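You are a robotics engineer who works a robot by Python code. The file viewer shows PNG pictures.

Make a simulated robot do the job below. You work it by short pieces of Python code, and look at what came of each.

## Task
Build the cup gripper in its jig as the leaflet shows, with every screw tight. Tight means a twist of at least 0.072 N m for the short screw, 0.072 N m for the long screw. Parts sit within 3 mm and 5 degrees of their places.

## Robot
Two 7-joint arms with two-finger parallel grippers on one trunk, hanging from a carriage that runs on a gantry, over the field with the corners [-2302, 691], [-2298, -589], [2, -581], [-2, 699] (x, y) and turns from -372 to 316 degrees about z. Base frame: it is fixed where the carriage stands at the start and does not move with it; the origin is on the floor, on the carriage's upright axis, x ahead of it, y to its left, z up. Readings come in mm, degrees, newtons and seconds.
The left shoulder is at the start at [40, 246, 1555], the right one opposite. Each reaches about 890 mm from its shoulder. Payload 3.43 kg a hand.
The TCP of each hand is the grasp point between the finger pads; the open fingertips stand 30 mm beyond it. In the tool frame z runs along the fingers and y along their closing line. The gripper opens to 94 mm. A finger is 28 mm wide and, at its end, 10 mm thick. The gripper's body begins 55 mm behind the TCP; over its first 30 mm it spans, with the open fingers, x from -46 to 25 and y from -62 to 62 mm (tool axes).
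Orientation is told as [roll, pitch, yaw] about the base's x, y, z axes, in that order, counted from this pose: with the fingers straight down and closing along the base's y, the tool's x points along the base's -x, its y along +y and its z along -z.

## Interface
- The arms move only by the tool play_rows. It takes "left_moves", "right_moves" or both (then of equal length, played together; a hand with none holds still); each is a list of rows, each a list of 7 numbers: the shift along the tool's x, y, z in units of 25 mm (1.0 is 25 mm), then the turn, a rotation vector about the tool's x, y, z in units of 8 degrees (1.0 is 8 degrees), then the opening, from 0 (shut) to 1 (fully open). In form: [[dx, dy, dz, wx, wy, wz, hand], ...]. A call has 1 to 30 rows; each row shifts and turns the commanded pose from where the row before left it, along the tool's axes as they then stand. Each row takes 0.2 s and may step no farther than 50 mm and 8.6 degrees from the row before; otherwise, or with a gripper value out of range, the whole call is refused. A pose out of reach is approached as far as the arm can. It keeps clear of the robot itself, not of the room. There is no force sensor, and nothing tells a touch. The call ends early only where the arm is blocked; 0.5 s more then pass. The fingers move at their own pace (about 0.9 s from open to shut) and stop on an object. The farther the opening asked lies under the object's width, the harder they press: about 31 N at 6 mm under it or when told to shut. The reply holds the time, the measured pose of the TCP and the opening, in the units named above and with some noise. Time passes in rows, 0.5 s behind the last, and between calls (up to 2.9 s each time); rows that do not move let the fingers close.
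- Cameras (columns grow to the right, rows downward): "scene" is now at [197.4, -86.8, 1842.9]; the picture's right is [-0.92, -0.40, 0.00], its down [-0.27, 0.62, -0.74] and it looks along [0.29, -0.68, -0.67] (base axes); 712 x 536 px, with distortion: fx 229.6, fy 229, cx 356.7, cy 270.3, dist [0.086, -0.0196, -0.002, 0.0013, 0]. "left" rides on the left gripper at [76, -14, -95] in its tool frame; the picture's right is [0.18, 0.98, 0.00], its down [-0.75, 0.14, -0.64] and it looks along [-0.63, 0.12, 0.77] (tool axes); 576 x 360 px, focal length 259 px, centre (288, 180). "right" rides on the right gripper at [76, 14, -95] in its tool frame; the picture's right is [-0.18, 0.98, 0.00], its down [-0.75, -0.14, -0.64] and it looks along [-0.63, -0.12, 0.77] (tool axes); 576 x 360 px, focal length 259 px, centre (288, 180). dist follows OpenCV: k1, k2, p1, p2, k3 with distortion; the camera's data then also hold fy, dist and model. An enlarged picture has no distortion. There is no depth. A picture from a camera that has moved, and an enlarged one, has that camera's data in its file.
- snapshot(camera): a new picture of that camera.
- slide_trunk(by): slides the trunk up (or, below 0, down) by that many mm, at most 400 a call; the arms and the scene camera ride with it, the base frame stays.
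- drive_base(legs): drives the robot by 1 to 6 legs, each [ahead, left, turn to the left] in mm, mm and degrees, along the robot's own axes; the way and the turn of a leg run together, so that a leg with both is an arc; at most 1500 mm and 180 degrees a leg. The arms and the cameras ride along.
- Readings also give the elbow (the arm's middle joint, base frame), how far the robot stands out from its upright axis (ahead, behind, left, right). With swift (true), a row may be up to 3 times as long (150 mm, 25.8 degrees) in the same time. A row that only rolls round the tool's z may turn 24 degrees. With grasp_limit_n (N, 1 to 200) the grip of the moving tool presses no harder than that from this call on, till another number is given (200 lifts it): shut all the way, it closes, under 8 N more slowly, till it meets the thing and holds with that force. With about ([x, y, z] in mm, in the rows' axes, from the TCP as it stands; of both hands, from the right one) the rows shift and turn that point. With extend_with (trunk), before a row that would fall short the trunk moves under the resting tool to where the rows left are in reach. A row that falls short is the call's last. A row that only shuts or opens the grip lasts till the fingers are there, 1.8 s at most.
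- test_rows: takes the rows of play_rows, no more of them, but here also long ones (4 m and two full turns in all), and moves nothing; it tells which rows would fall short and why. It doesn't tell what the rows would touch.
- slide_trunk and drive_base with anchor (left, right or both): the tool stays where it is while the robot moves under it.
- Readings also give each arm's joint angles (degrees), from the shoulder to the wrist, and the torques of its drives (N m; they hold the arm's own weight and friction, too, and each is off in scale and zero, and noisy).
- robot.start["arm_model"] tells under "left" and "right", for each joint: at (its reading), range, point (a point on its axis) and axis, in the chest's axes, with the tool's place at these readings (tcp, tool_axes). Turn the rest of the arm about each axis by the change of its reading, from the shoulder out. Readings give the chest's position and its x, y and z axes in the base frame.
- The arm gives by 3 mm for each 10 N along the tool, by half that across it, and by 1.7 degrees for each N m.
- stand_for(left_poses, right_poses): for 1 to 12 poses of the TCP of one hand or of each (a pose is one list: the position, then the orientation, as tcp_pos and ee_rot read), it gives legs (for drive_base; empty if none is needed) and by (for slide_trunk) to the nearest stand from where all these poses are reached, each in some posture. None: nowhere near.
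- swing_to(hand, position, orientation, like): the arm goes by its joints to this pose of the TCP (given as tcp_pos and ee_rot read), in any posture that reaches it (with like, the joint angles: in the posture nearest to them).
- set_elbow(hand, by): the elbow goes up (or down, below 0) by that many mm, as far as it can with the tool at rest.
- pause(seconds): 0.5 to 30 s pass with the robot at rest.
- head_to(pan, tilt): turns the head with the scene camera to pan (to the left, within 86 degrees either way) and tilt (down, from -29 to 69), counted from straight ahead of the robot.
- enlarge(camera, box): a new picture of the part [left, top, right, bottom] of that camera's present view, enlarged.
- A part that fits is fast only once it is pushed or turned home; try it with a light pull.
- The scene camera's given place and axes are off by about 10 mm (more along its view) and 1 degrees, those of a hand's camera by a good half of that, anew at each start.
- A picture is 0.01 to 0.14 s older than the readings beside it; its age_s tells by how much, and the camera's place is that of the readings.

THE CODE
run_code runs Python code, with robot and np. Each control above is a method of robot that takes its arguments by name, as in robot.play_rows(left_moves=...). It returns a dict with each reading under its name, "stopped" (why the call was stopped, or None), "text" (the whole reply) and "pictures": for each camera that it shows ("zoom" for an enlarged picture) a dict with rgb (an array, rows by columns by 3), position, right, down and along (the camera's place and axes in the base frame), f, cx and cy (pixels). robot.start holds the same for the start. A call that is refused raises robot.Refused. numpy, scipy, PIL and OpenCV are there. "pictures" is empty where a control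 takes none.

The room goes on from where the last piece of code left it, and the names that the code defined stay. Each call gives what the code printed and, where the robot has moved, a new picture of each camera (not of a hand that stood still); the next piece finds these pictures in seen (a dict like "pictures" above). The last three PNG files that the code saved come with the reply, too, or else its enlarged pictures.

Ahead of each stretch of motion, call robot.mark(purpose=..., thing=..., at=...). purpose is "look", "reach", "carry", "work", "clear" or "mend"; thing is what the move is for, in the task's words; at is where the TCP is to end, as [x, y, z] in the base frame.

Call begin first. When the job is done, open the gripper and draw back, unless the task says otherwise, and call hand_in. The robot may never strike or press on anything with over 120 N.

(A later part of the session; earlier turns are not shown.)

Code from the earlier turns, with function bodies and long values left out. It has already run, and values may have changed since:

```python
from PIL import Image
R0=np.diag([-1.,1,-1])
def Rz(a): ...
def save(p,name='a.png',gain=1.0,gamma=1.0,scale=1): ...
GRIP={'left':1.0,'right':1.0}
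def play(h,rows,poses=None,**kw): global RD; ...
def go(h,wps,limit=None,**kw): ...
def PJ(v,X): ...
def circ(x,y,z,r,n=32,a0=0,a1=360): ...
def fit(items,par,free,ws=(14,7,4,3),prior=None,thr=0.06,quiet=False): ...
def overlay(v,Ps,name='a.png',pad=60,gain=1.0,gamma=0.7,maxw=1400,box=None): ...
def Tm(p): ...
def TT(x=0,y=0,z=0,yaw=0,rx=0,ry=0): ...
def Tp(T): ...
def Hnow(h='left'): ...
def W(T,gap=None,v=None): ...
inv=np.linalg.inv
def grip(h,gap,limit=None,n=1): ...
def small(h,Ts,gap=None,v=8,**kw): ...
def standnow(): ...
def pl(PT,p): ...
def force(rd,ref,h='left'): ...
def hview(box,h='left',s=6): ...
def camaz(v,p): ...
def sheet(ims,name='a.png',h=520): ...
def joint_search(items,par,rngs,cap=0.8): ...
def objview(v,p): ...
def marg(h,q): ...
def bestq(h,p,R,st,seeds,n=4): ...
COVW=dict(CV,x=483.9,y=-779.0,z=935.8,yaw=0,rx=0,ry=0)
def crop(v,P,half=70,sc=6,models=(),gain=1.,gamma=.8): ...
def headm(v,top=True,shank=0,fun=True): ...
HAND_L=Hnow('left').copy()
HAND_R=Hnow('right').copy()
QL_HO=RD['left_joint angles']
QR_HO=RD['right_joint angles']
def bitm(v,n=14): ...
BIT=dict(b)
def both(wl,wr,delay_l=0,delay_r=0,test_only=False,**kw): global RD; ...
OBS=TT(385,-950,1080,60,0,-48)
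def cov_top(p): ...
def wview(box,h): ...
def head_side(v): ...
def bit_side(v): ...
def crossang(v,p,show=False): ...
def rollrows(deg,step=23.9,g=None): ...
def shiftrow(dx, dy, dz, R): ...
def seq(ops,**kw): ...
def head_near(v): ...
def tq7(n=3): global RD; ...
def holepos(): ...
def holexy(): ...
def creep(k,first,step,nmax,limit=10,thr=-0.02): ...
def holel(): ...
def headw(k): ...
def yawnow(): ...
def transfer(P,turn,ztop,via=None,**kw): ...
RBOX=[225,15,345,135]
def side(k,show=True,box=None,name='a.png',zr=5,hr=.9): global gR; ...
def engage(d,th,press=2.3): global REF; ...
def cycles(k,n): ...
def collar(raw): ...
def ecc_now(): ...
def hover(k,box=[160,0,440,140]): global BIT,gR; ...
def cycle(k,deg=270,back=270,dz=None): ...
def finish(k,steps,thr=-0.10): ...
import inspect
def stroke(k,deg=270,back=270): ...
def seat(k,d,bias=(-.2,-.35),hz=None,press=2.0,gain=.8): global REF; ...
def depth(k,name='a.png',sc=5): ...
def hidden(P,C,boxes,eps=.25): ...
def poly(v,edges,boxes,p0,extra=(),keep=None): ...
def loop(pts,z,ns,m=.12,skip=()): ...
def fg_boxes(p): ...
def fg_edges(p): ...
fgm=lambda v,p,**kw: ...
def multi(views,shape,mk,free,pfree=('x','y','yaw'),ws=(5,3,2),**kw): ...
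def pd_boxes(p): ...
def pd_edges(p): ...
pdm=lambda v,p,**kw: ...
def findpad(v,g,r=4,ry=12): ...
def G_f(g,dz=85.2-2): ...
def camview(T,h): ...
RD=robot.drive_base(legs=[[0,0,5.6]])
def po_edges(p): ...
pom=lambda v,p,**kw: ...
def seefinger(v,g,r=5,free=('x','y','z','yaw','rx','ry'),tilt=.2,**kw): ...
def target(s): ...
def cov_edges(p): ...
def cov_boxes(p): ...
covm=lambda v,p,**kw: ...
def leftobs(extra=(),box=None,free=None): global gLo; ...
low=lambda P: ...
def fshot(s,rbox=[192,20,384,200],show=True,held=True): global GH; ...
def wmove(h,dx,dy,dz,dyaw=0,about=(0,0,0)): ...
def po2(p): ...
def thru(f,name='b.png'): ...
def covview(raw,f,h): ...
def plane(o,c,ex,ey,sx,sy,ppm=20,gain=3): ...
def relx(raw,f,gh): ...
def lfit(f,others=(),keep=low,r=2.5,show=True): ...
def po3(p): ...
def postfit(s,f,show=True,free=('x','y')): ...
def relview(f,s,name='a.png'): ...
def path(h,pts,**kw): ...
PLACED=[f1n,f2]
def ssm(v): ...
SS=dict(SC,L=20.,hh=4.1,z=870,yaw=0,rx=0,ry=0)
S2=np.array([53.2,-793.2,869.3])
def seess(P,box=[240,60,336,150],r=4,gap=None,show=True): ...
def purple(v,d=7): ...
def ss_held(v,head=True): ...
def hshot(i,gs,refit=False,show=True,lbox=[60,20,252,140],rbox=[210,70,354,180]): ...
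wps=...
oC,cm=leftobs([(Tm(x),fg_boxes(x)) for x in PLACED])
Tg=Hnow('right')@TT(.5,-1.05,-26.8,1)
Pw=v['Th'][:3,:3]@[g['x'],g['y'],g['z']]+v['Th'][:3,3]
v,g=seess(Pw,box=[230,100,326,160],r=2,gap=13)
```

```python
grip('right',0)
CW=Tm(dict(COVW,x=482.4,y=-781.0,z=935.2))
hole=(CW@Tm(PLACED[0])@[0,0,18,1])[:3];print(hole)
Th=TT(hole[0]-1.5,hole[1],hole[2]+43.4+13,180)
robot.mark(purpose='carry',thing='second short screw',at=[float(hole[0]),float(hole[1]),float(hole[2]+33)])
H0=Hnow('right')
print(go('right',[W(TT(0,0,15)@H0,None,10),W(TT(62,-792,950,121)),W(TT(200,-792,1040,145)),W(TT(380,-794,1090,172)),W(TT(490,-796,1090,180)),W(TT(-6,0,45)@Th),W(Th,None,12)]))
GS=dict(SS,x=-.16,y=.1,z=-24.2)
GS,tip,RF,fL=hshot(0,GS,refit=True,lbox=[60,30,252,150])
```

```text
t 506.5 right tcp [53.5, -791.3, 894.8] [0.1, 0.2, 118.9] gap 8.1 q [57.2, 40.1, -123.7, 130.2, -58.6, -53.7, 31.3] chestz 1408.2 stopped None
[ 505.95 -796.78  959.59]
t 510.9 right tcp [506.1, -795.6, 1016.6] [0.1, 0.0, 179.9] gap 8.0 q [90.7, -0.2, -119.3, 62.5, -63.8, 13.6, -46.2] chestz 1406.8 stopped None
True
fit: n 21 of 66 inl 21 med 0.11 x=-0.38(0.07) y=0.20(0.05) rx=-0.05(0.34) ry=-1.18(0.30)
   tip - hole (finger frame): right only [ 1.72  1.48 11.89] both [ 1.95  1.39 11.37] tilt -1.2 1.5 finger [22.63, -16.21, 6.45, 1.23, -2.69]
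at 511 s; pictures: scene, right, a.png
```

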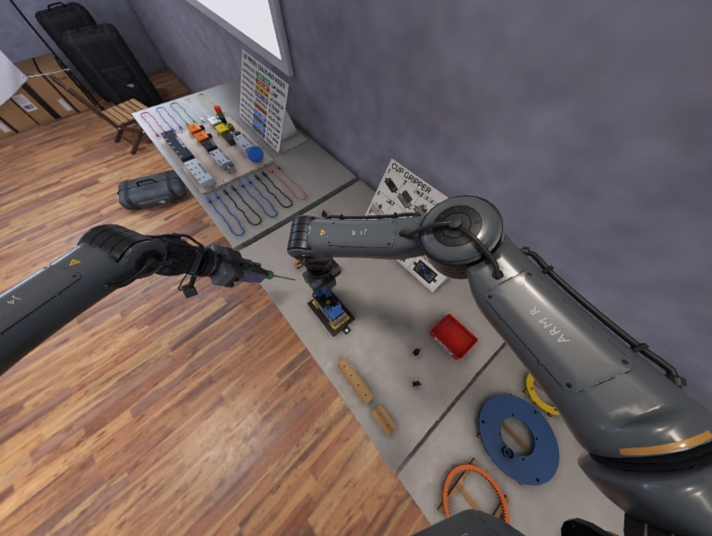

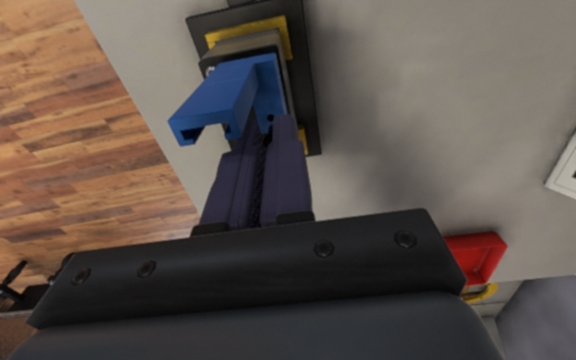

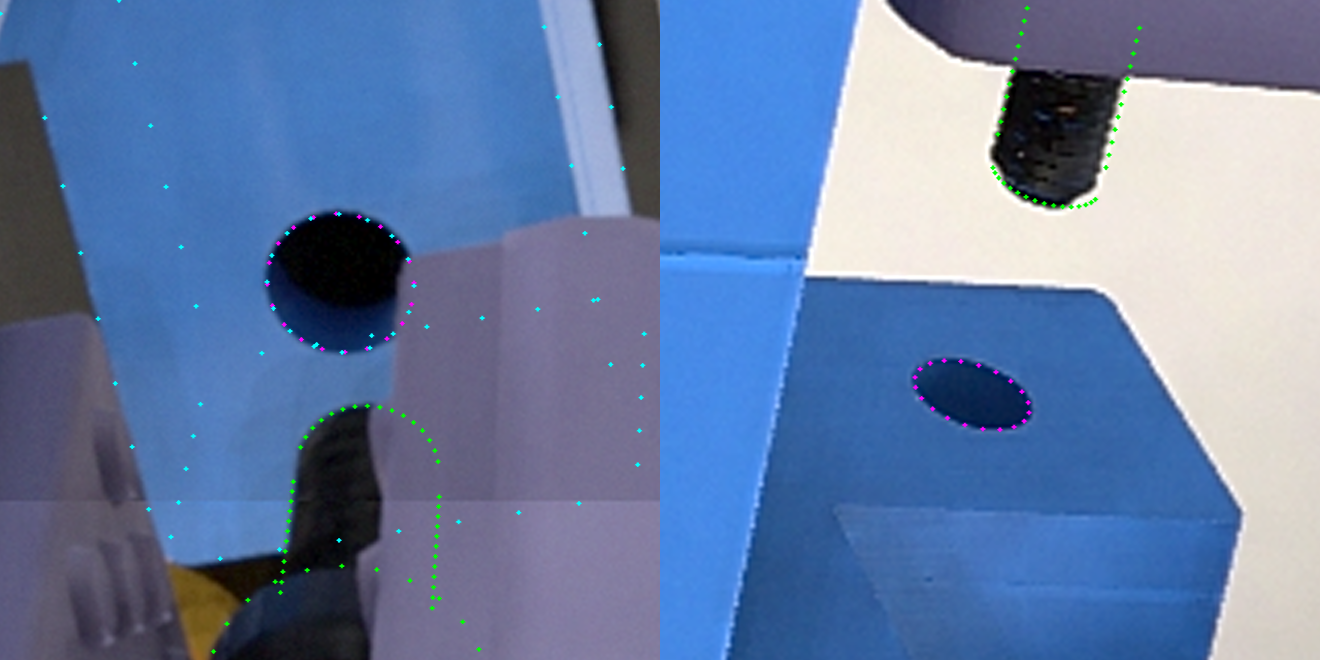

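```python
e=RF@np.array([1.75,1.45,11.9]);print(e)
small('right',[wmove('right',-.8*e[0],-.8*e[1],-4),wmove('right',-.8*e[0],-.8*e[1],-(e[2]-3.4))],v=4)
GS,tip,RF,fL=hshot(0,GS)
```

```text
[-1.21 -1.18 12.  ]
t 512.1 right tcp [506.5, -795.1, 1007.4] [0.1, 0.0, 179.9] gap 8.0 q [89.8, -0.8, -119.7, 61.4, -63.3, 13.5, -46.5] chestz 1406.8 stopped None
   tip - hole (finger frame): right only [0.9  0.03 2.63] both [0.63 0.07 3.56] tilt -1.3 1.7 finger [22.72, -16.19, 6.41, 1.24, -2.63]
at 512 s; pictures: scene, right, a.png
```

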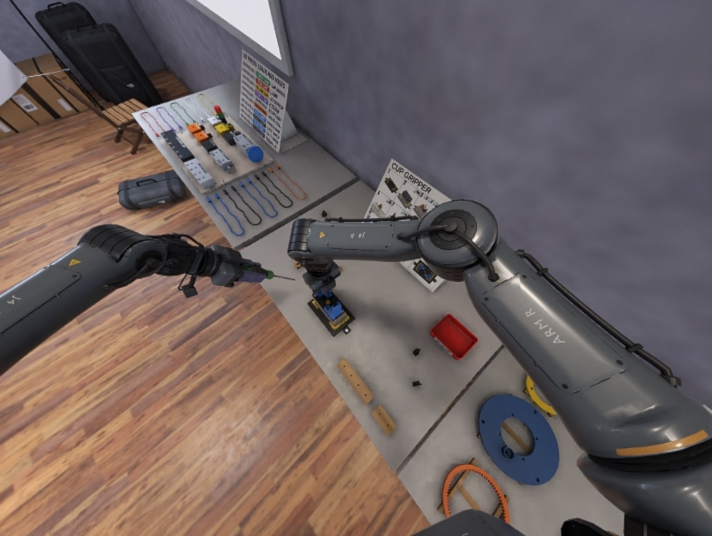

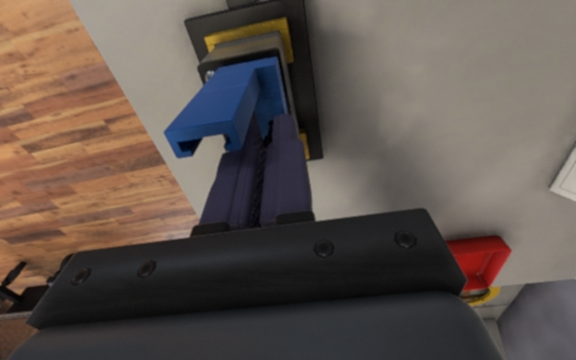

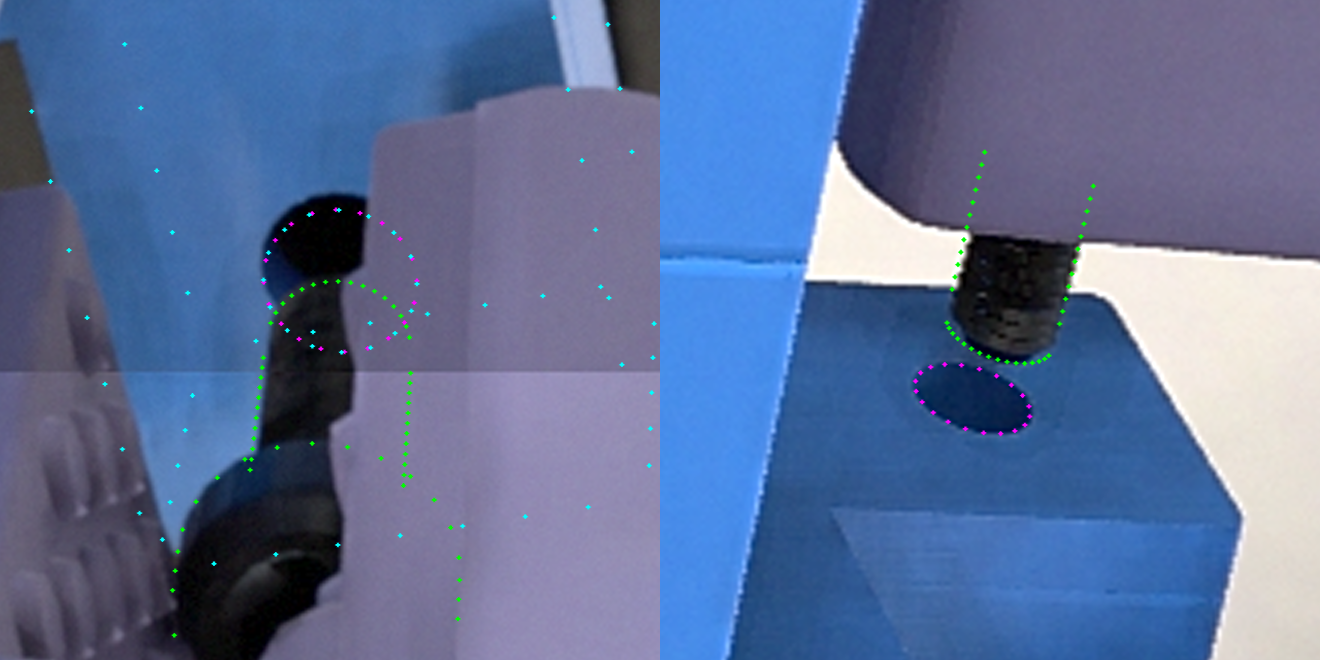

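```python
REF=RD
small('right',[wmove('right',.45,.05,-2),wmove('right',.45,.05,-6.2)],v=2.5)
print('F',force(RD,REF,'right'))
GS,tip,RF,fL=hshot(0,GS)
```

```text
t 513.3 right tcp [505.7, -795.1, 1001.1] [0.1, 0.0, 179.9] gap 8.0 q [89.2, -1.0, -120.0, 60.9, -62.9, 13.2, -46.6] chestz 1406.8 stopped None
F [ 0.57  0.04 -0.11]
   tip - hole (finger frame): right only [ 0.68  0.26 -1.84] both [ 0.18  0.51 -0.82] tilt -1.3 1.5 finger [22.37, -16.26, 6.43, 2.24, -2.68]
at 513 s; pictures: scene, right, a.png
```

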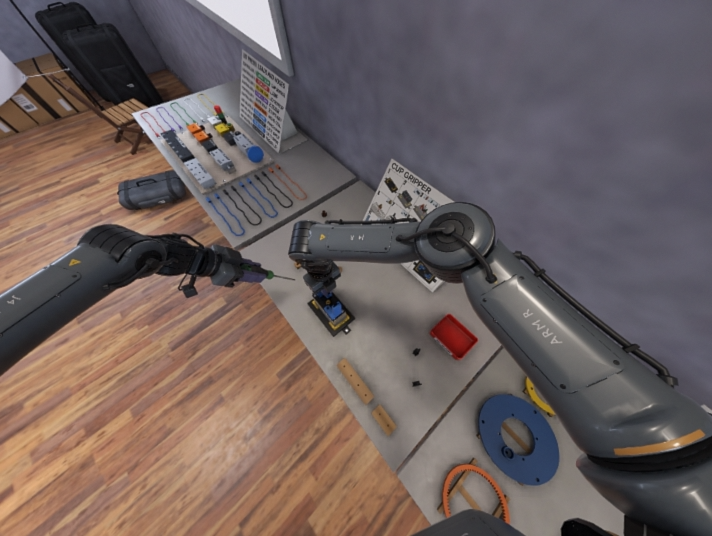

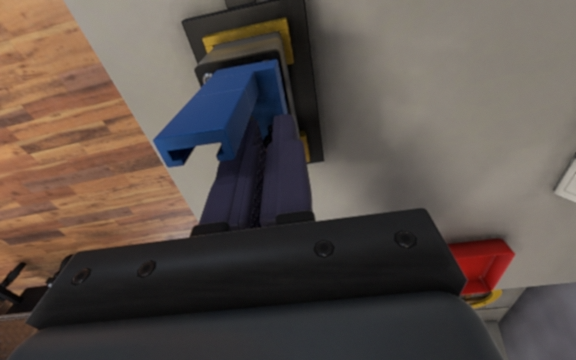

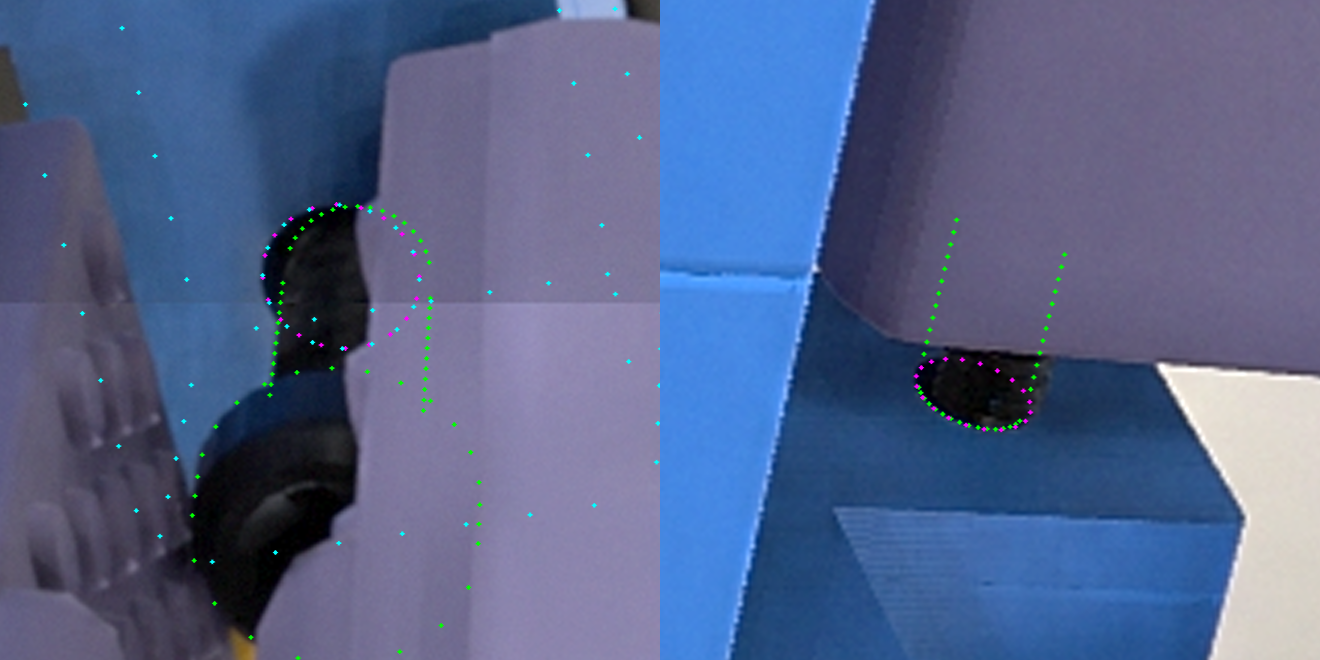

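```python
fn,oC,m=lfit(PLACED[0],others=[PLACED[1]],keep=None,show=False)
im=overlay(oC,[m(fn),m(PLACED[0])],None,gain=1.5,pad=150,maxw=1200)[::-1,::-1];Image.fromarray(im).save('a.png')
v=hview([150,40,342,180],'right');save(v,'b.png',gain=2,gamma=.8)
```

```text
fit: n 114 of 185 inl 105 med 0.26 x=22.57(0.17) y=-15.70(0.33) z=6.81(0.26) yaw=180.35(0.14) rx=2.56(0.13) ry=-2.59(0.06)
at 513 s; pictures: a.png, b.png
```

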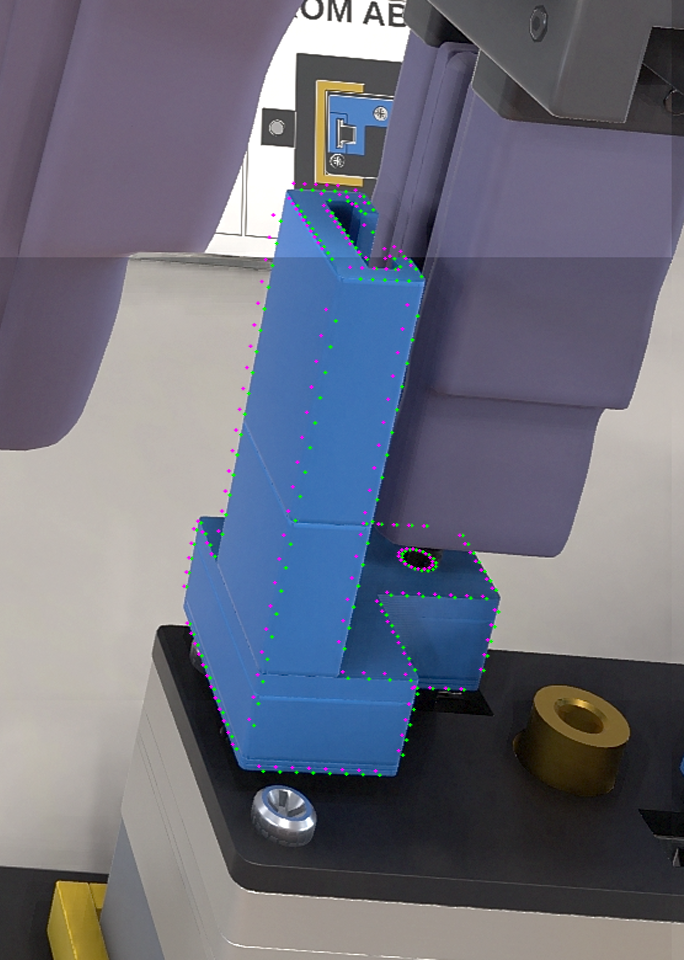

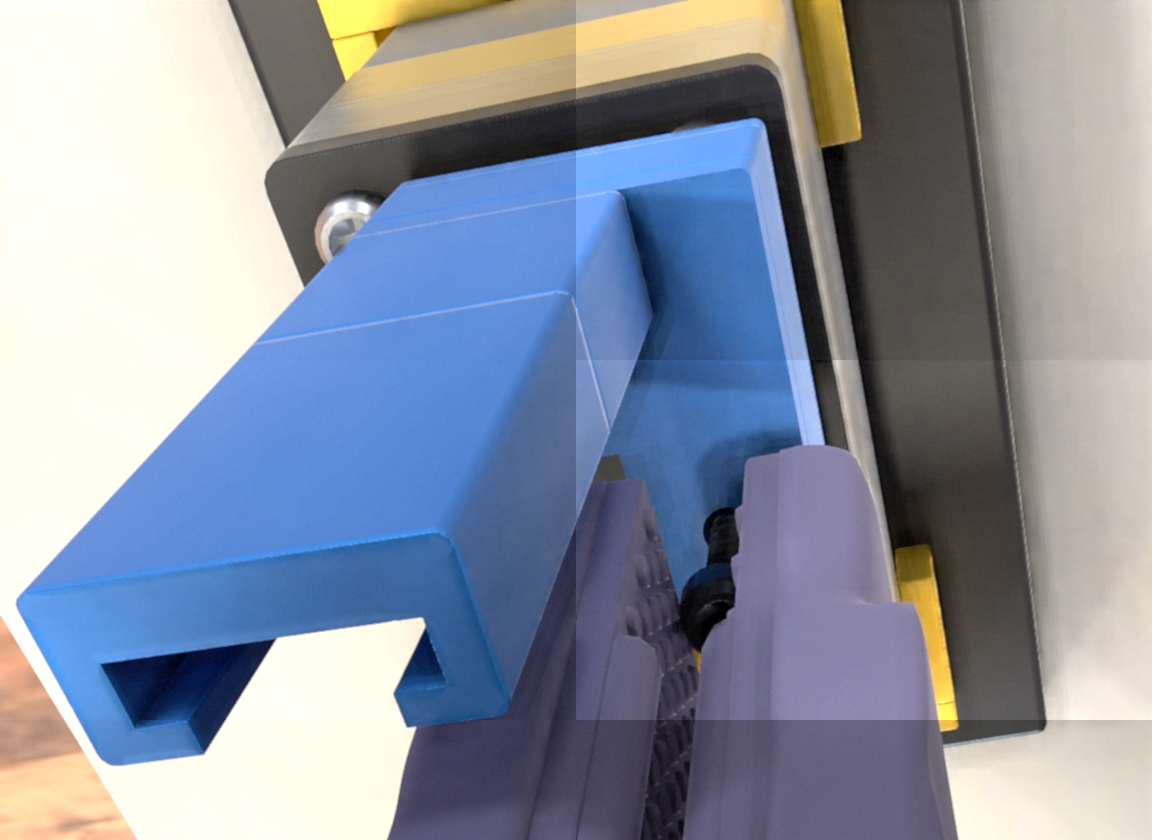

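```python
PLACED[0]=dict(fn,y=-16.1,z=6.45,x=22.45,rx=2.4)
small('right',[wmove('right',.5,.35,-1.5),wmove('right',.5,.35,-8.6)],v=3,grasp_limit_n=10)
print('F',force(RD,REF,'right'))
v=hview([230,90,326,170],'right');w=wview([150,50,246,130],'left')
sheet([np.clip(255*(v['rgb']/255*2.2)**.8,0,255).astype(np.uint8),np.clip(255*(w['rgb'][::-1,::-1]/255*2)**.8,0,255).astype(np.uint8)],'a.png',h=640)
vs=dict(v,mask=purple(v));m=ss_held(vs);g2=fit([(vs,m)],dict(GS,L=12),['x','y'],ws=(4,2));print(GS['x'],GS['y'])
```

```text
t 514.4 right tcp [507.2, -793.1, 993.7] [0.1, 0.0, 179.9] gap 8.6 q [88.2, -1.5, -120.4, 59.8, -62.3, 13.0, -46.9] chestz 1406.8 stopped None
F [ 0.28  0.01 -0.51]
fit: n 17 of 66 inl 16 med 0.26 x=-0.36(0.06) y=0.25(0.04)
-0.37835054782640365 0.20437256916479563
at 515 s; pictures: scene, right, a.png
```

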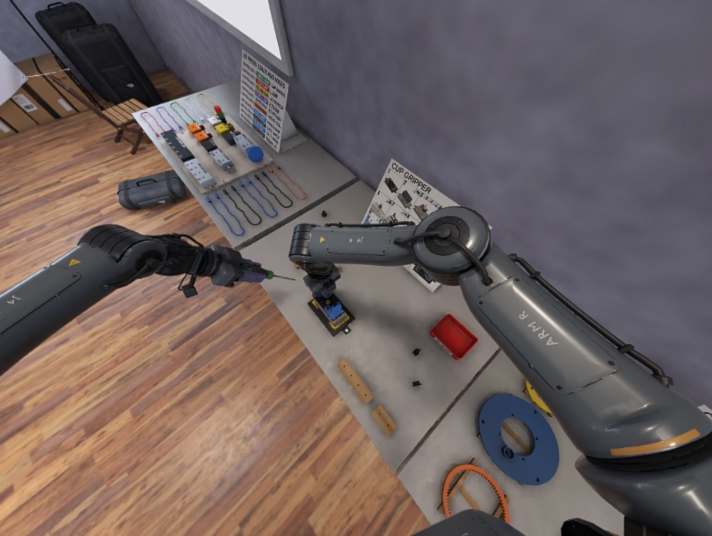

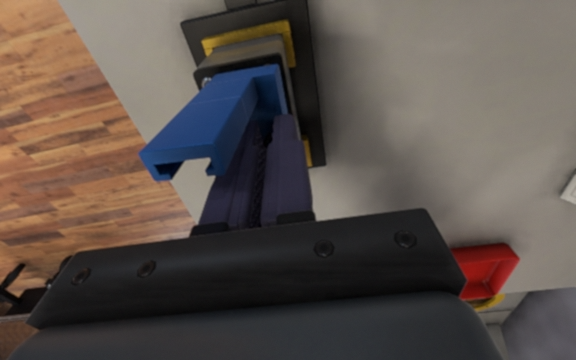

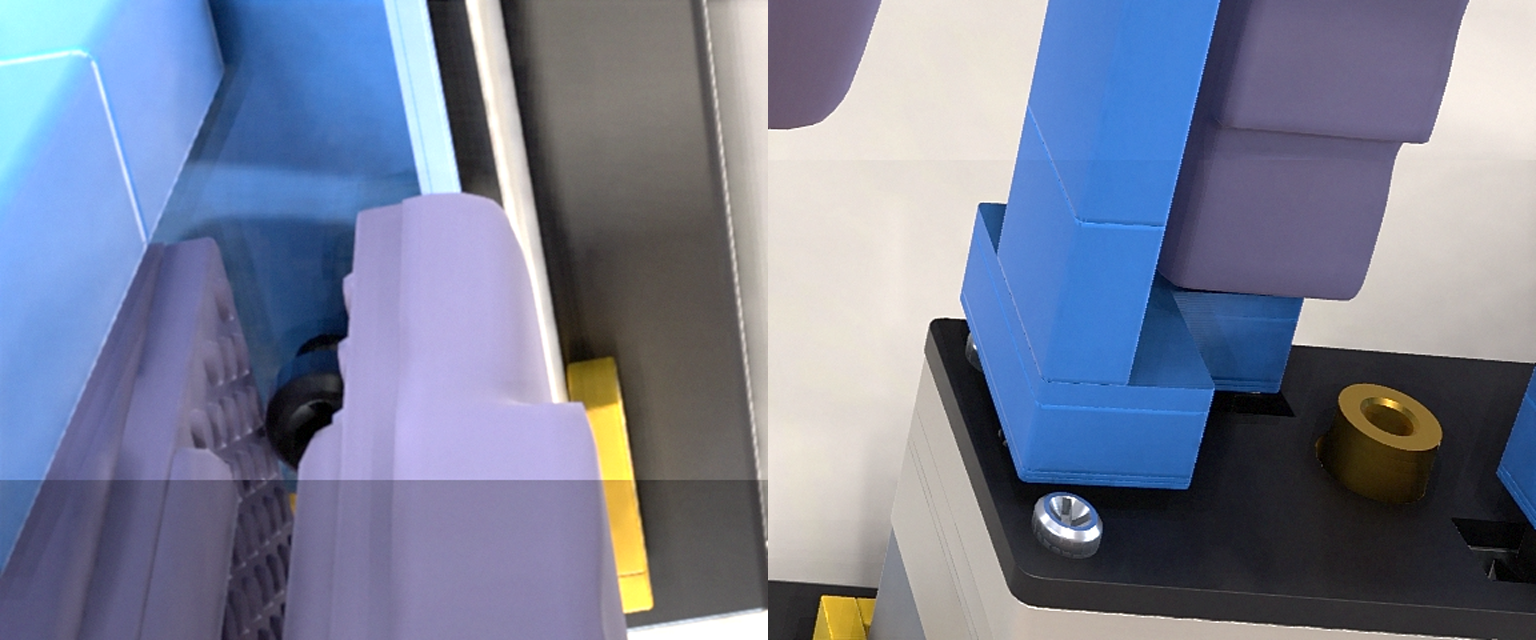

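```python
small('right',[wmove('right',0,0,-1.8)],v=3);print('F',force(RD,REF,'right'))
robot.mark(purpose='clear',thing='second short screw',at=[505,-794,1070])
play('right',[[0,0,0,0,0,0,17/94]],grasp_limit_n=200)
v=hview([230,90,326,170],'right');save(v,'a.png',gain=2.2,gamma=.8,scale=1.3)
print('RBOX',RBOX,'HAND_L',Tp(HAND_L),'HAND_R',Tp(HAND_R),QL_HO,QR_HO)
pts=np.array([(460,-764,959),(460,-764,1010),(507,-795,959),(507,-795,1010),(424,-806,935),(544,-806,935)],float)
for T in [OBS,TT(420,-935,1085,68,0,-45),TT(440,-930,1080,75,0,-45)]:
    cv_=camview(T,'right');q=bestq('right',T[:3,3],T[:3,:3]@R0,standnow(),[np.array([88.9,51.3,-112.9,94.8,-29.0,29.2,54.8])],0)
    print(cv_['position'].round(0),PJ(cv_,pts).round(0).tolist(),round(marg('right',q)),q.round(0))
```

```text
t 515.4 right tcp [507.3, -794.1, 991.3] [0.0, 0.0, 179.9] gap 8.6 q [88.0, -1.8, -120.6, 58.9, -62.2, 13.3, -47.3] chestz 1406.8 stopped None
F [-0.09  0.06 -0.27]
t 516.1 right tcp [507.2, -794.1, 991.2] [0.0, 0.0, 179.9] gap 17.3 q [88.0, -1.8, -120.6, 59.0, -62.1, 13.3, -47.2] chestz 1406.8 stopped None
RBOX [225, 15, 345, 135] HAND_L {'x': 402.142299455019, 'y': -825.3381248361821, 'z': 1113.1469337508452, 'rx': -9.09428118981441, 'ry': -44.261419862058716, 'yaw': -107.4361396710633} HAND_R {'x': 375.38757689267976, 'y': -867.9889511678831, 'z': 1090.560686316637, 'rx': -6.3611093629270335e-15, 'ry': -41.500000000000014, 'yaw': 60.00000000000001} [78.9, 31.3, -92.9, 98.7, -42.8, 10.0, 73.0] [89.6, 47.2, -110.2, 106.5, -33.9, 14.5, 63.4]
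[  304. -1046.  1091.] [[307.0, 84.0], [313.0, 123.0], [263.0, 91.0], [268.0, 130.0], [311.0, 39.0], [234.0, 81.0]] 45 [ 78.  61. -99.  99. -36.  25.  50.]
[  353. -1041.  1103.] [[306.0, 81.0], [312.0, 122.0], [259.0, 85.0], [264.0, 127.0], [318.0, 30.0], [226.0, 74.0]] 41 [  83.   51. -101.   90.  -43.   30.   45.]
[  387. -1043.  1098.] [[303.0, 82.0], [310.0, 125.0], [255.0, 84.0], [260.0, 128.0], [321.0, 30.0], [219.0, 70.0]] 39 [  85.   44. -104.   81.  -45.   37.   39.]
at 516 s; pictures: scene, right, a.png
```

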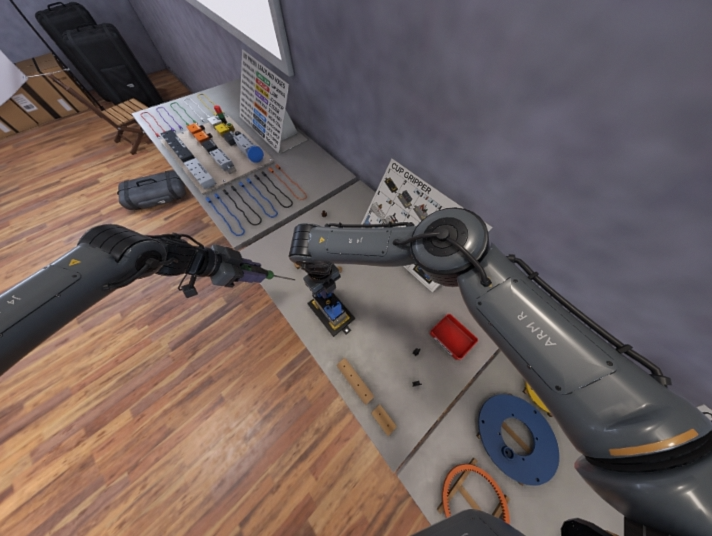

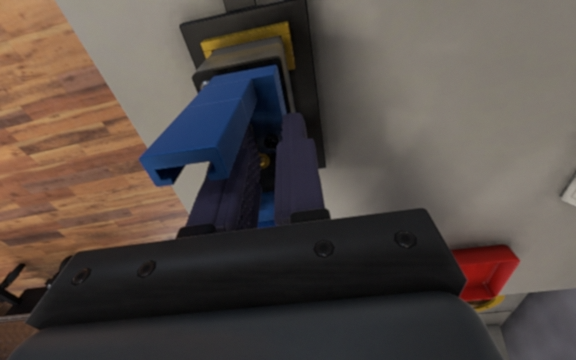

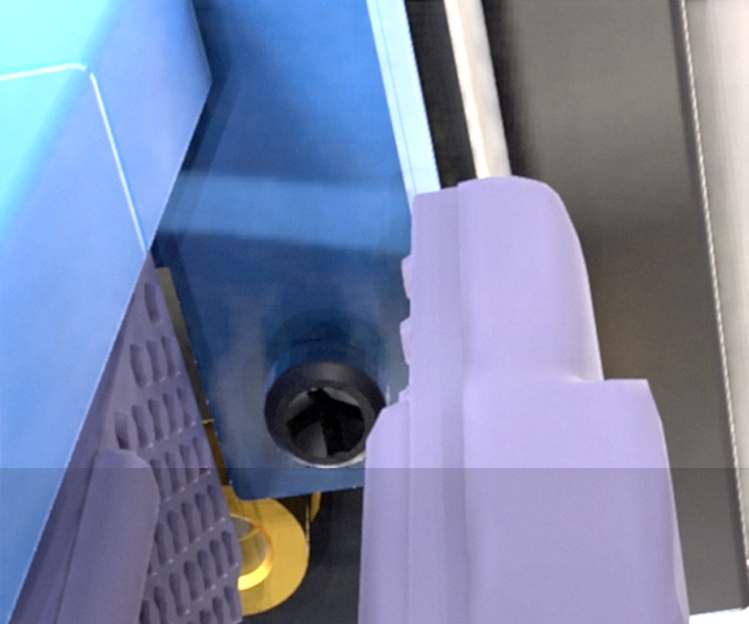

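```python
OBS2=TT(420,-935,1085,68,0,-45)
def tipT(x,y,z,yaw=-90,ry=0): return TT(x,y,z,yaw,0,ry)@TT(1.9,0,173.4)
CL=Tm(dict(COVW,x=483.9,y=-779.1,z=935.8))
hs=[(CL@Tm(f)@[0,0,25.1,1])[:3] for f in PLACED];print(hs)
H0=Hnow('right')
wr=[W(TT(-1,0,15)@H0,17,8),W(TT(-4,0,82)@H0,17,22),W(TT(480,-845,1085,140,0,-10),64),W(OBS2,64)]
Tl=tipT(hs[1][0],hs[1][1],hs[1][2]+10)
wl=[W(tipT(585,-712,972,-97,-22)),W(tipT(505,-712,988,-92,-8)),W(tipT(464,-745,986,-90,0)),W(Tl,None,12)]
robot.mark(purpose='reach',thing='first short screw, with the screwdriver',at=[float(x) for x in Tl[:3,3]])
print(both(wl,wr,delay_l=9))
```

```text
[array([ 507.48, -794.14,  967.3 ]), array([ 459.14, -763.91,  967.09])]
22 every row is in reach
t 521.0 left tcp [458.2, -765.4, 1151.6] [-0.1, 0.0, -90.0] gap 31.5 q [105.7, 4.1, -111.2, 83.5, -71.9, 17.8, 101.3] chestz 1409.4 stopped None
t 521.0 right tcp [421.2, -933.8, 1084.9] [0.2, -44.9, 67.9] gap 64.1 q [71.4, 50.8, -83.6, 87.9, -54.5, 25.1, 39.1] chestz 1409.4 stopped None
True
at 521 s; pictures: scene, right, left
```

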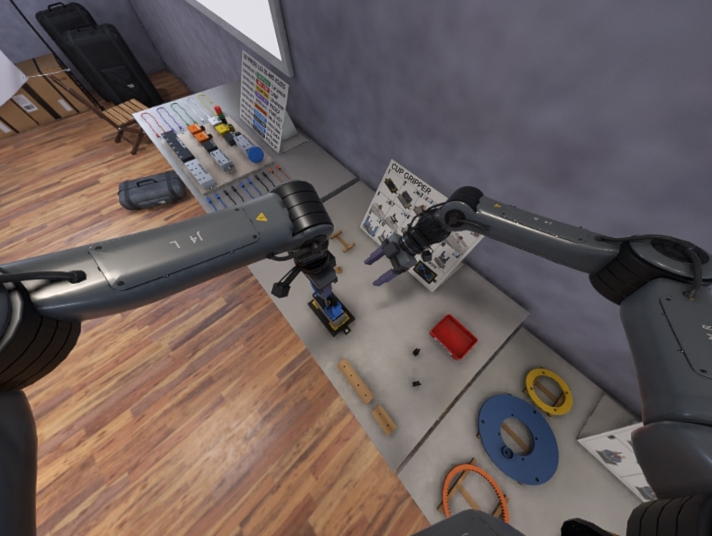

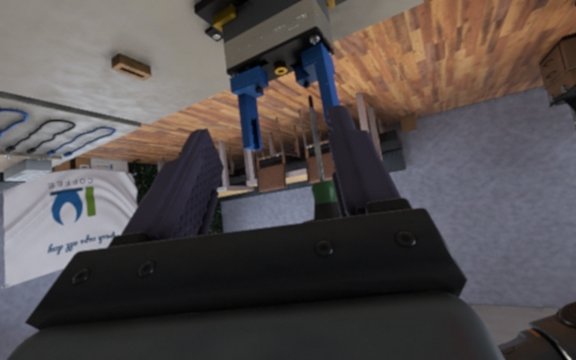

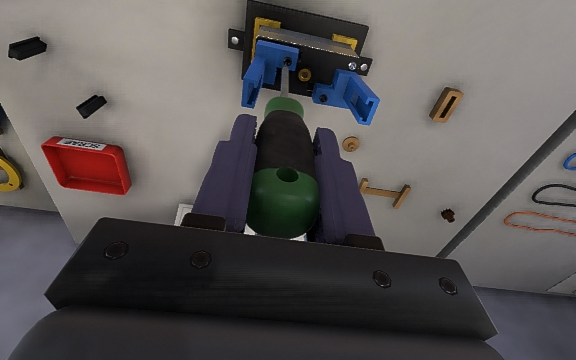

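```python
RB2=[225,15,345,135];LB2=[236,15,392,135];gR2=None
def cviews(left=True):
    global gR2
    ex=lambda g:[(Tm(g)@Tm(f),fg_boxes(f)) for f in PLACED]
    wr=wview(RB2,'right');g=dict(COVW,x=482.8,y=-779,z=935,rx=0,ry=0) if gR2 is None else gR2
    m=covm(wr,g,extra=ex(g));g=joint_search([(wr,m)],g,dict(x=(3,.5),y=(3,1),z=(2.5,.5)));g=fit([(wr,m)],g,['x','y','z','yaw','rx','ry'],ws=(4,3,2),prior=dict(rx=.15,ry=.15,yaw=.15,y=1),quiet=gR2 is not None)
    if gR2 is None: gR2=g
    oR=objview(wr,g);oR.pop('_g',None)
    if not left: return oR
    wl=wview(LB2,'left');g=dict(COVW,x=483.9,y=-779.1,z=935.8,rx=0,ry=0);m=covm(wl,g,extra=ex(g))
    g=joint_search([(wl,m)],g,dict(x=(3,.4),y=(3,.4),z=(1,1)));g=fit([(wl,m)],g,['x','y','z','yaw'],ws=(4,3,2),prior=dict(z=1),quiet=True)
    oL=objview(wl,g);oL.pop('_g',None);oL['Th']=inv(Tm(g))@wl['Th'];return oR,oL
def fitfingers(oR,oL=None,quiet=False,r=1.):
    ims=[]
    for i,f in enumerate(PLACED):
        ex=[(Tm(x),fg_boxes(x)) for j,x in enumerate(PLACED) if j!=i];its=[(o,fgm(o,f,extra=ex)) for o in (oR,oL) if o is not None]
        p=joint_search(its,f,dict(x=(r,.5),y=(r,.5),rx=(3,.75),ry=(3,.75)));PLACED[i]=fit(its,p,['x','y','z','yaw','rx','ry'],ws=(4,3,2),prior=dict(z=.5),quiet=quiet)
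    return [[fgm(o,f,extra=[(Tm(x),fg_boxes(x)) for x in PLACED if x is not f])(f) for f in PLACED] for o in (oR,oL) if o is not None]
oR,oL=cviews();ms=fitfingers(oR,oL)
SH={}
for i,f in enumerate(PLACED):
    c=(Tm(f)@[0,0,25.1,1])[:3];g=dict(SS,x=c[0],y=c[1],z=c[2]);its=[(oR,head_side(oR)),(oL,headm(oL))]
    g=joint_search(its,g,dict(x=(1,.25),y=(1,.25),z=(2,.25)));SH[i]=fit(its,g,['x','y','z'],ws=(2,2))
    print('head in finger',(inv(Tm(f))@[SH[i]['x'],SH[i]['y'],SH[i]['z'],1]).round(2))
sheet([overlay(oR,ms[0]+[head_side(oR)(SH[i]) for i in (0,1)],None,gain=1.5,pad=30)[::-1,::-1],overlay(oL,ms[1]+[headm(oL)(SH[i]) for i in (0,1)],None,gain=1.5,pad=30)],'a.png',h=680)
```

```text
fit: n 64 of 113 inl 60 med 0.31 x=481.77(0.14) y=-782.14(0.41) z=935.01(0.29) yaw=-0.00(0.05) rx=-0.01(0.06) ry=0.01(0.06)
fit: n 193 of 427 inl 187 med 0.22 x=23.48(0.05) y=-15.32(0.05) z=6.62(0.04) yaw=180.33(0.12) rx=2.59(0.07) ry=-2.61(0.05)
fit: n 165 of 396 inl 158 med 0.32 x=-22.96(0.05) y=16.43(0.05) z=6.37(0.05) yaw=0.14(0.10) rx=0.90(0.06) ry=-2.03(0.05)
fit: n 69 of 124 inl 67 med 0.13 x=23.93(0.04) y=-14.94(0.05) z=31.29(0.07)
head in finger [ 0.67  0.73 24.66  1.  ]
fit: n 81 of 124 inl 78 med 0.21 x=-23.30(0.03) y=16.17(0.04) z=31.31(0.06)
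head in finger [ 0.54  0.14 24.94  1.  ]
at 521 s; pictures: a.png
```

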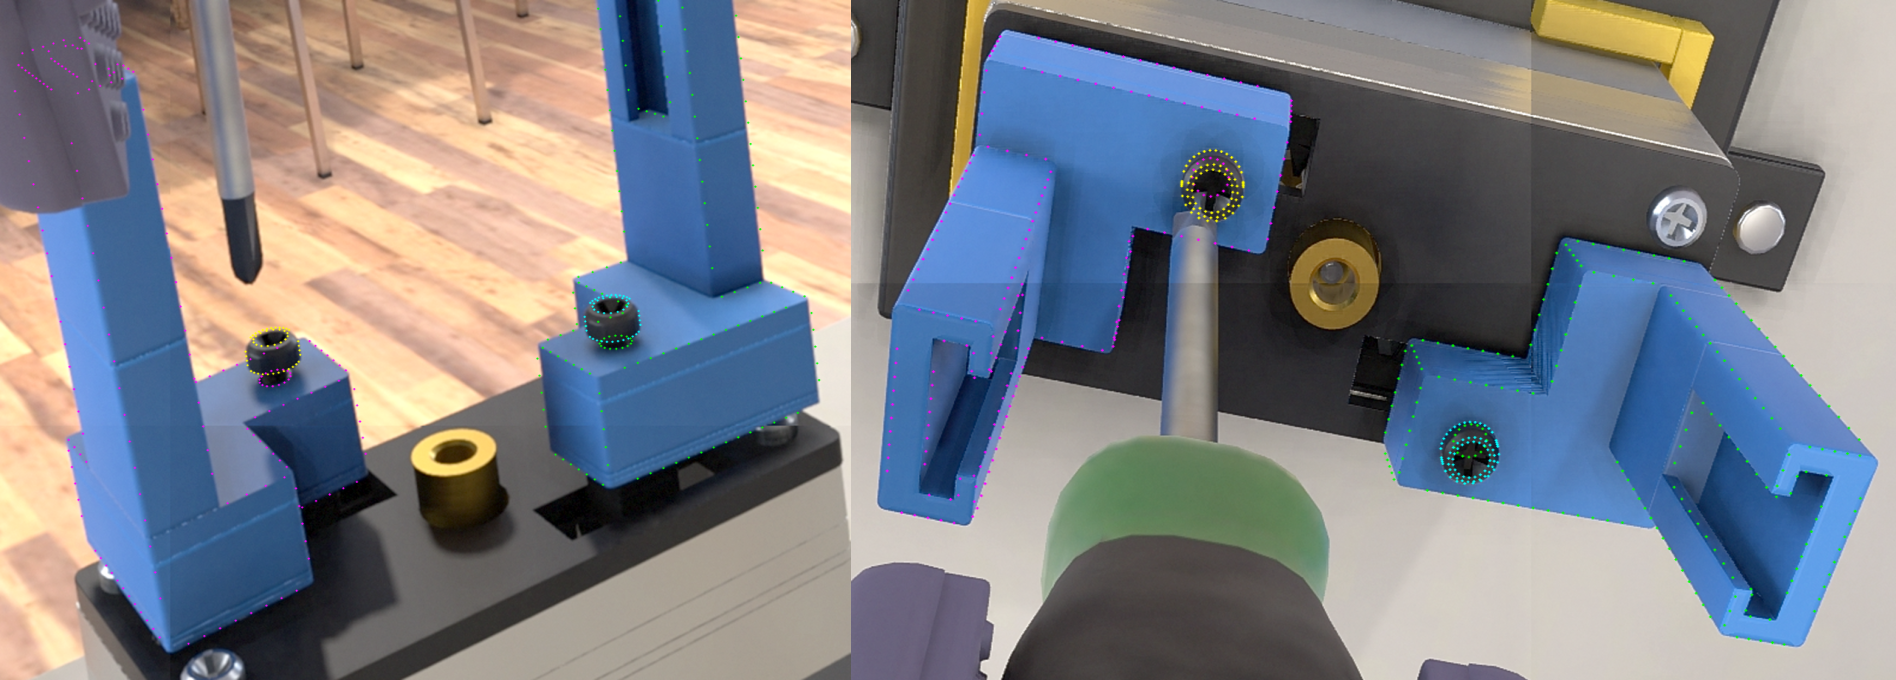

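```python
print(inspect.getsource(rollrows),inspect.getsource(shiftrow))
def hover2(i,show=True):
    oR,oL=cviews();its=[(oR,head_side(oR)),(oL,headm(oL))]
    pe=dict(x=BIT['x'],y=0,z=BIT['z']);pb=Tp(oL['Th']@TT(BIT['x'],0,BIT['z']));pb.update(yaw=0,rx=0,ry=0)
    ib=[(oL,bitm(oL)),(oR,bit_side(oR))];pb=joint_search(ib,pb,dict(x=(1.5,.3),y=(1.5,.3),z=(2,.4)));pb=fit(ib,pb,['x','y','z','rx','ry'],ws=(3,2),prior=dict(rx=.4,ry=.4,x=2,y=2),quiet=True)
    ring=lambda p:pl(circ(0,0,15.6,2.95,12,camaz(oR,pb)[0]-55,camaz(oR,pb)[0]+55),p);pb=joint_search([(oR,ring)],pb,dict(z=(2,.1)),cap=2)
    g=joint_search(its,SH[i],dict(x=(2,.25),y=(2,.25),z=(.8,.2)));g=fit(its,g,['x','y','z'],ws=(2,2),quiet=True);SH[i]=g
    th=(inv(oL['Th'])@Tm(pb))[:3,3];d=np.array([g[a]-pb[a] for a in 'xyz'])
    print('   head',[round(g[a],2) for a in 'xyz'],'head-bit',d.round(2),'tip in hand',th.round(2))
    im=np.hstack([crop(oL,[pb['x'],pb['y'],pb['z']+1],90,3,[ib[0][1](pb),its[1][1](g)],gain=2.2),crop(oR,[pb['x'],pb['y'],pb['z']+3],90,3,[ib[1][1](pb),its[0][1](g)],gain=1.8)[::-1,::-1]])
    if show: Image.fromarray(im).save('b.png')
    return d,th,im
def erows(deg,ex,step=24.):
    n=int(np.ceil(abs(deg)/step-1e-9));a=deg/n;e=np.array([-ex,0,0]);sh=e-Rz(a)@e
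    return [[float(sh[0]/25),float(sh[1]/25),0,0,0,a/8,GRIP['left']]]*n
BIT['x']=ecc_now();print(BIT)
d,th,im=hover2(1)
for kw in (dict(),dict(swift=True)):
    try: print(robot.test_rows(left_moves=erows(270,BIT['x']),**kw)['text'][:200])
    except Exception as e: print('ERR',str(e)[:200])
```

```text
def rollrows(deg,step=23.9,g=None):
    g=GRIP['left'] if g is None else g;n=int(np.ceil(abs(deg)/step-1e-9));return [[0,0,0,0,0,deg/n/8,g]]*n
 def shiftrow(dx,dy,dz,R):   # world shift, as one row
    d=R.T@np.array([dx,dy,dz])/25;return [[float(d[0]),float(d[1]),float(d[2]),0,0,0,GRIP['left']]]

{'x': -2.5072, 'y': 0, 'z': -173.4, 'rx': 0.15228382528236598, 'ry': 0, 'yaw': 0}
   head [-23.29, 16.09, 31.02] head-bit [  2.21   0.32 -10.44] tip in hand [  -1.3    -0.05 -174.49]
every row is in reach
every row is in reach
at 521 s; pictures: scene, b.png
```

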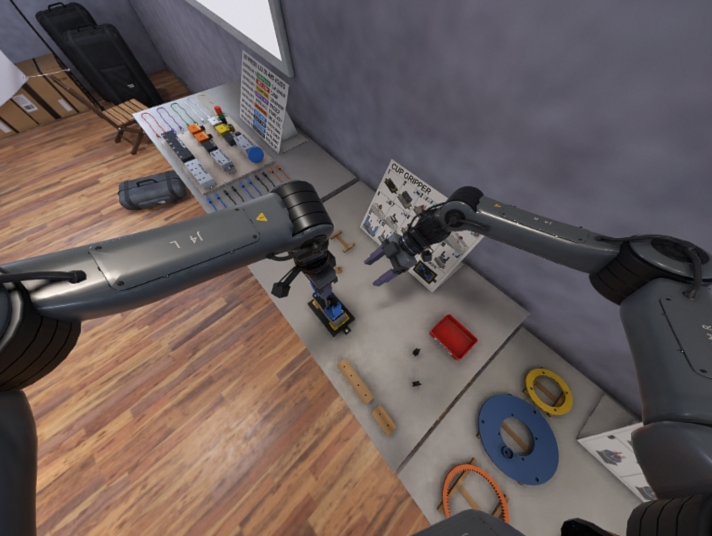

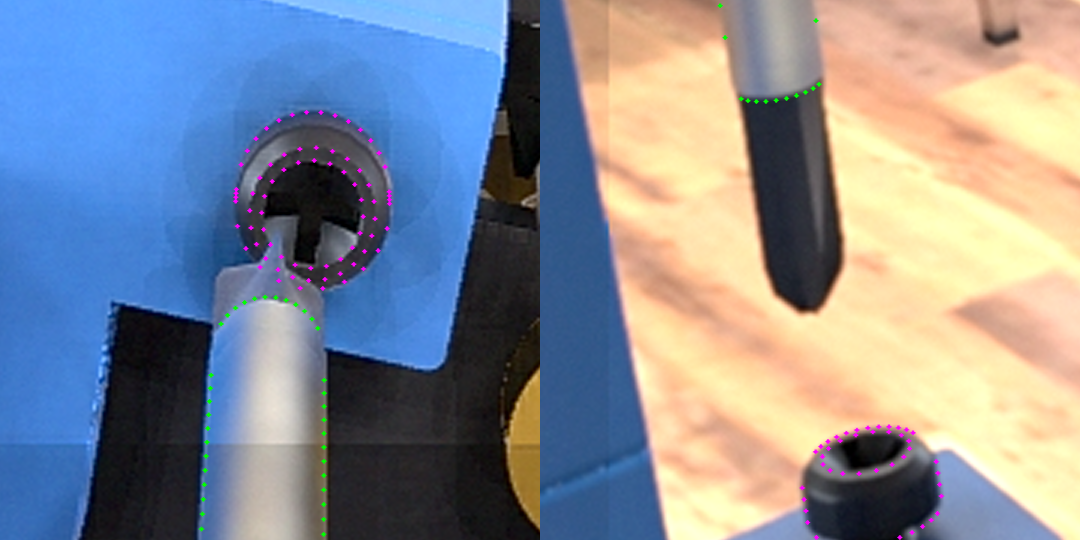

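```python
BIT['x']=-1.9
small('left',[TT(1.9,0,-3)@Hnow(),TT(1.9,0,-7)@Hnow()],v=5)
d,th,im=hover2(1)
```

```text
t 522.0 left tcp [459.9, -765.3, 1143.3] [-0.1, 0.0, -90.0] gap 31.5 q [105.6, 3.7, -112.6, 83.1, -70.4, 18.1, 101.5] chestz 1408.9 stopped None
   head [-23.37, 16.17, 31.33] head-bit [ 0.29  0.98 -2.53] tip in hand [  -1.3     0.03 -174.27]
at 522 s; pictures: scene, left, b.png
```

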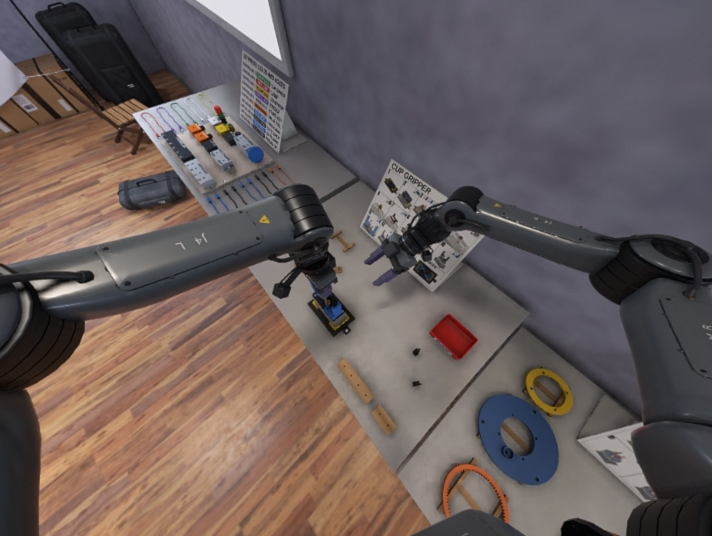

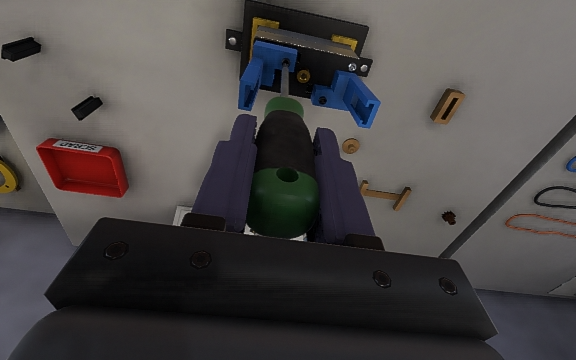

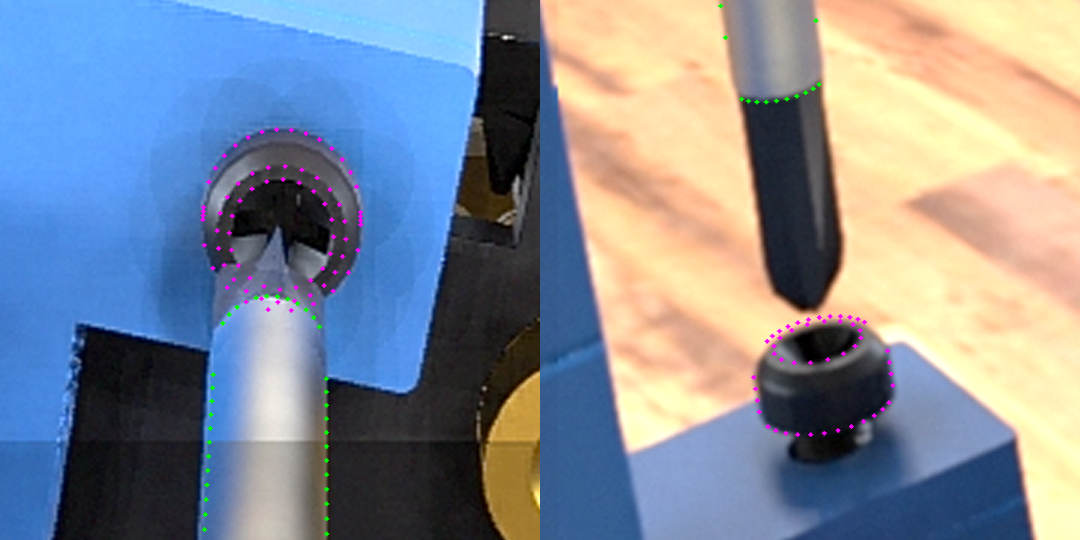

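```python
def side2(i,show=True,zr=3):
    o=cviews(False);hd=SH[i];a0=camaz(o,hd)[0];az=np.radians(a0+90)
    pp=lambda p:dict(hd,x=hd['x']+p['u']*np.cos(az),y=hd['y']+p['u']*np.sin(az),z=p['z'])
    m0=head_near(o);m=lambda p:m0(pp(p));h=joint_search([(o,m)],dict(u=0,z=hd['z']),dict(u=(2.5,.2),z=(1.2,.15)),cap=1.);h=fit([(o,m)],h,['u','z'],ws=(2,2),quiet=True,thr=.04)
    mb0=bit_side(o);mb=lambda p:mb0(pp(p));q=joint_search([(o,mb)],dict(u=h['u'],z=hd['z']-2),dict(u=(2.5,.2)))
    ring=lambda p:pl(circ(0,0,15.6,2.95,12,a0-55,a0+55),pp(p));q=joint_search([(o,ring)],q,dict(z=(zr,.1)),cap=2)
    f=PLACED[i];mf=fgm(o,f,extra=[(Tm(x),fg_boxes(x)) for j,x in enumerate(PLACED) if j!=i]);fn=joint_search([(o,mf)],f,dict(x=(2,.5),rx=(3,1),ry=(3,1)));fn=fit([(o,mf)],fn,['x','y','yaw','rx','ry'],ws=(4,3,2),prior=dict(y=1),quiet=True)
    print('   head z %.2f u %.2f | bit rel. head %.2f side %.2f | j7 %.1f tq7 %.2f | finger'%(h['z'],h['u'],q['z']-h['z'],q['u']-h['u'],RD['left_joint angles'][6],RD['left_joint torques'][6]),[round(fn[a],1) for a in ('x','y','yaw','rx','ry')],'F',force(RD,REF).round(1))
    im=crop(o,[hd['x'],hd['y'],hd['z']+3],90,3,[m(h),mb(q),mf(fn)],gain=1.8)[::-1,::-1]
    if show: Image.fromarray(im).save('a.png')
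    return h,q,im,fn
def seat2(i,d,bias=(0,-.35),press=2.0,gain=.8,**kw):
    global REF
    REF=RD;a=gain*(np.array(d[:2])+bias);H0=Hnow()
    small('left',[TT(*a,min(0,d[2]+1.5))@H0,TT(*a,d[2]-2.5)@H0,TT(*a,d[2]-3.0-press)@H0],v=5)
    h,q,im,fn=side2(i,**kw);return q['z']-h['z']<-2.2,im
robot.mark(purpose='work',thing='first short screw',at=[460,-765,1133])
print(seat2(1,d)[0])
```

```text
t 523.0 left tcp [460.2, -766.1, 1138.4] [0.0, 0.1, -90.0] gap 31.5 q [105.0, 3.4, -112.9, 82.8, -70.1, 17.6, 101.4] chestz 1409.0 stopped None
   head z 30.75 u 0.52 | bit rel. head -3.22 side 0.50 | j7 101.4 tq7 0.12 | finger [-22.9, 16.2, 0.3, 2.6, -2.3] F [ 0.6 -0.2  1.4]
True
at 523 s; pictures: scene, left, a.png
```

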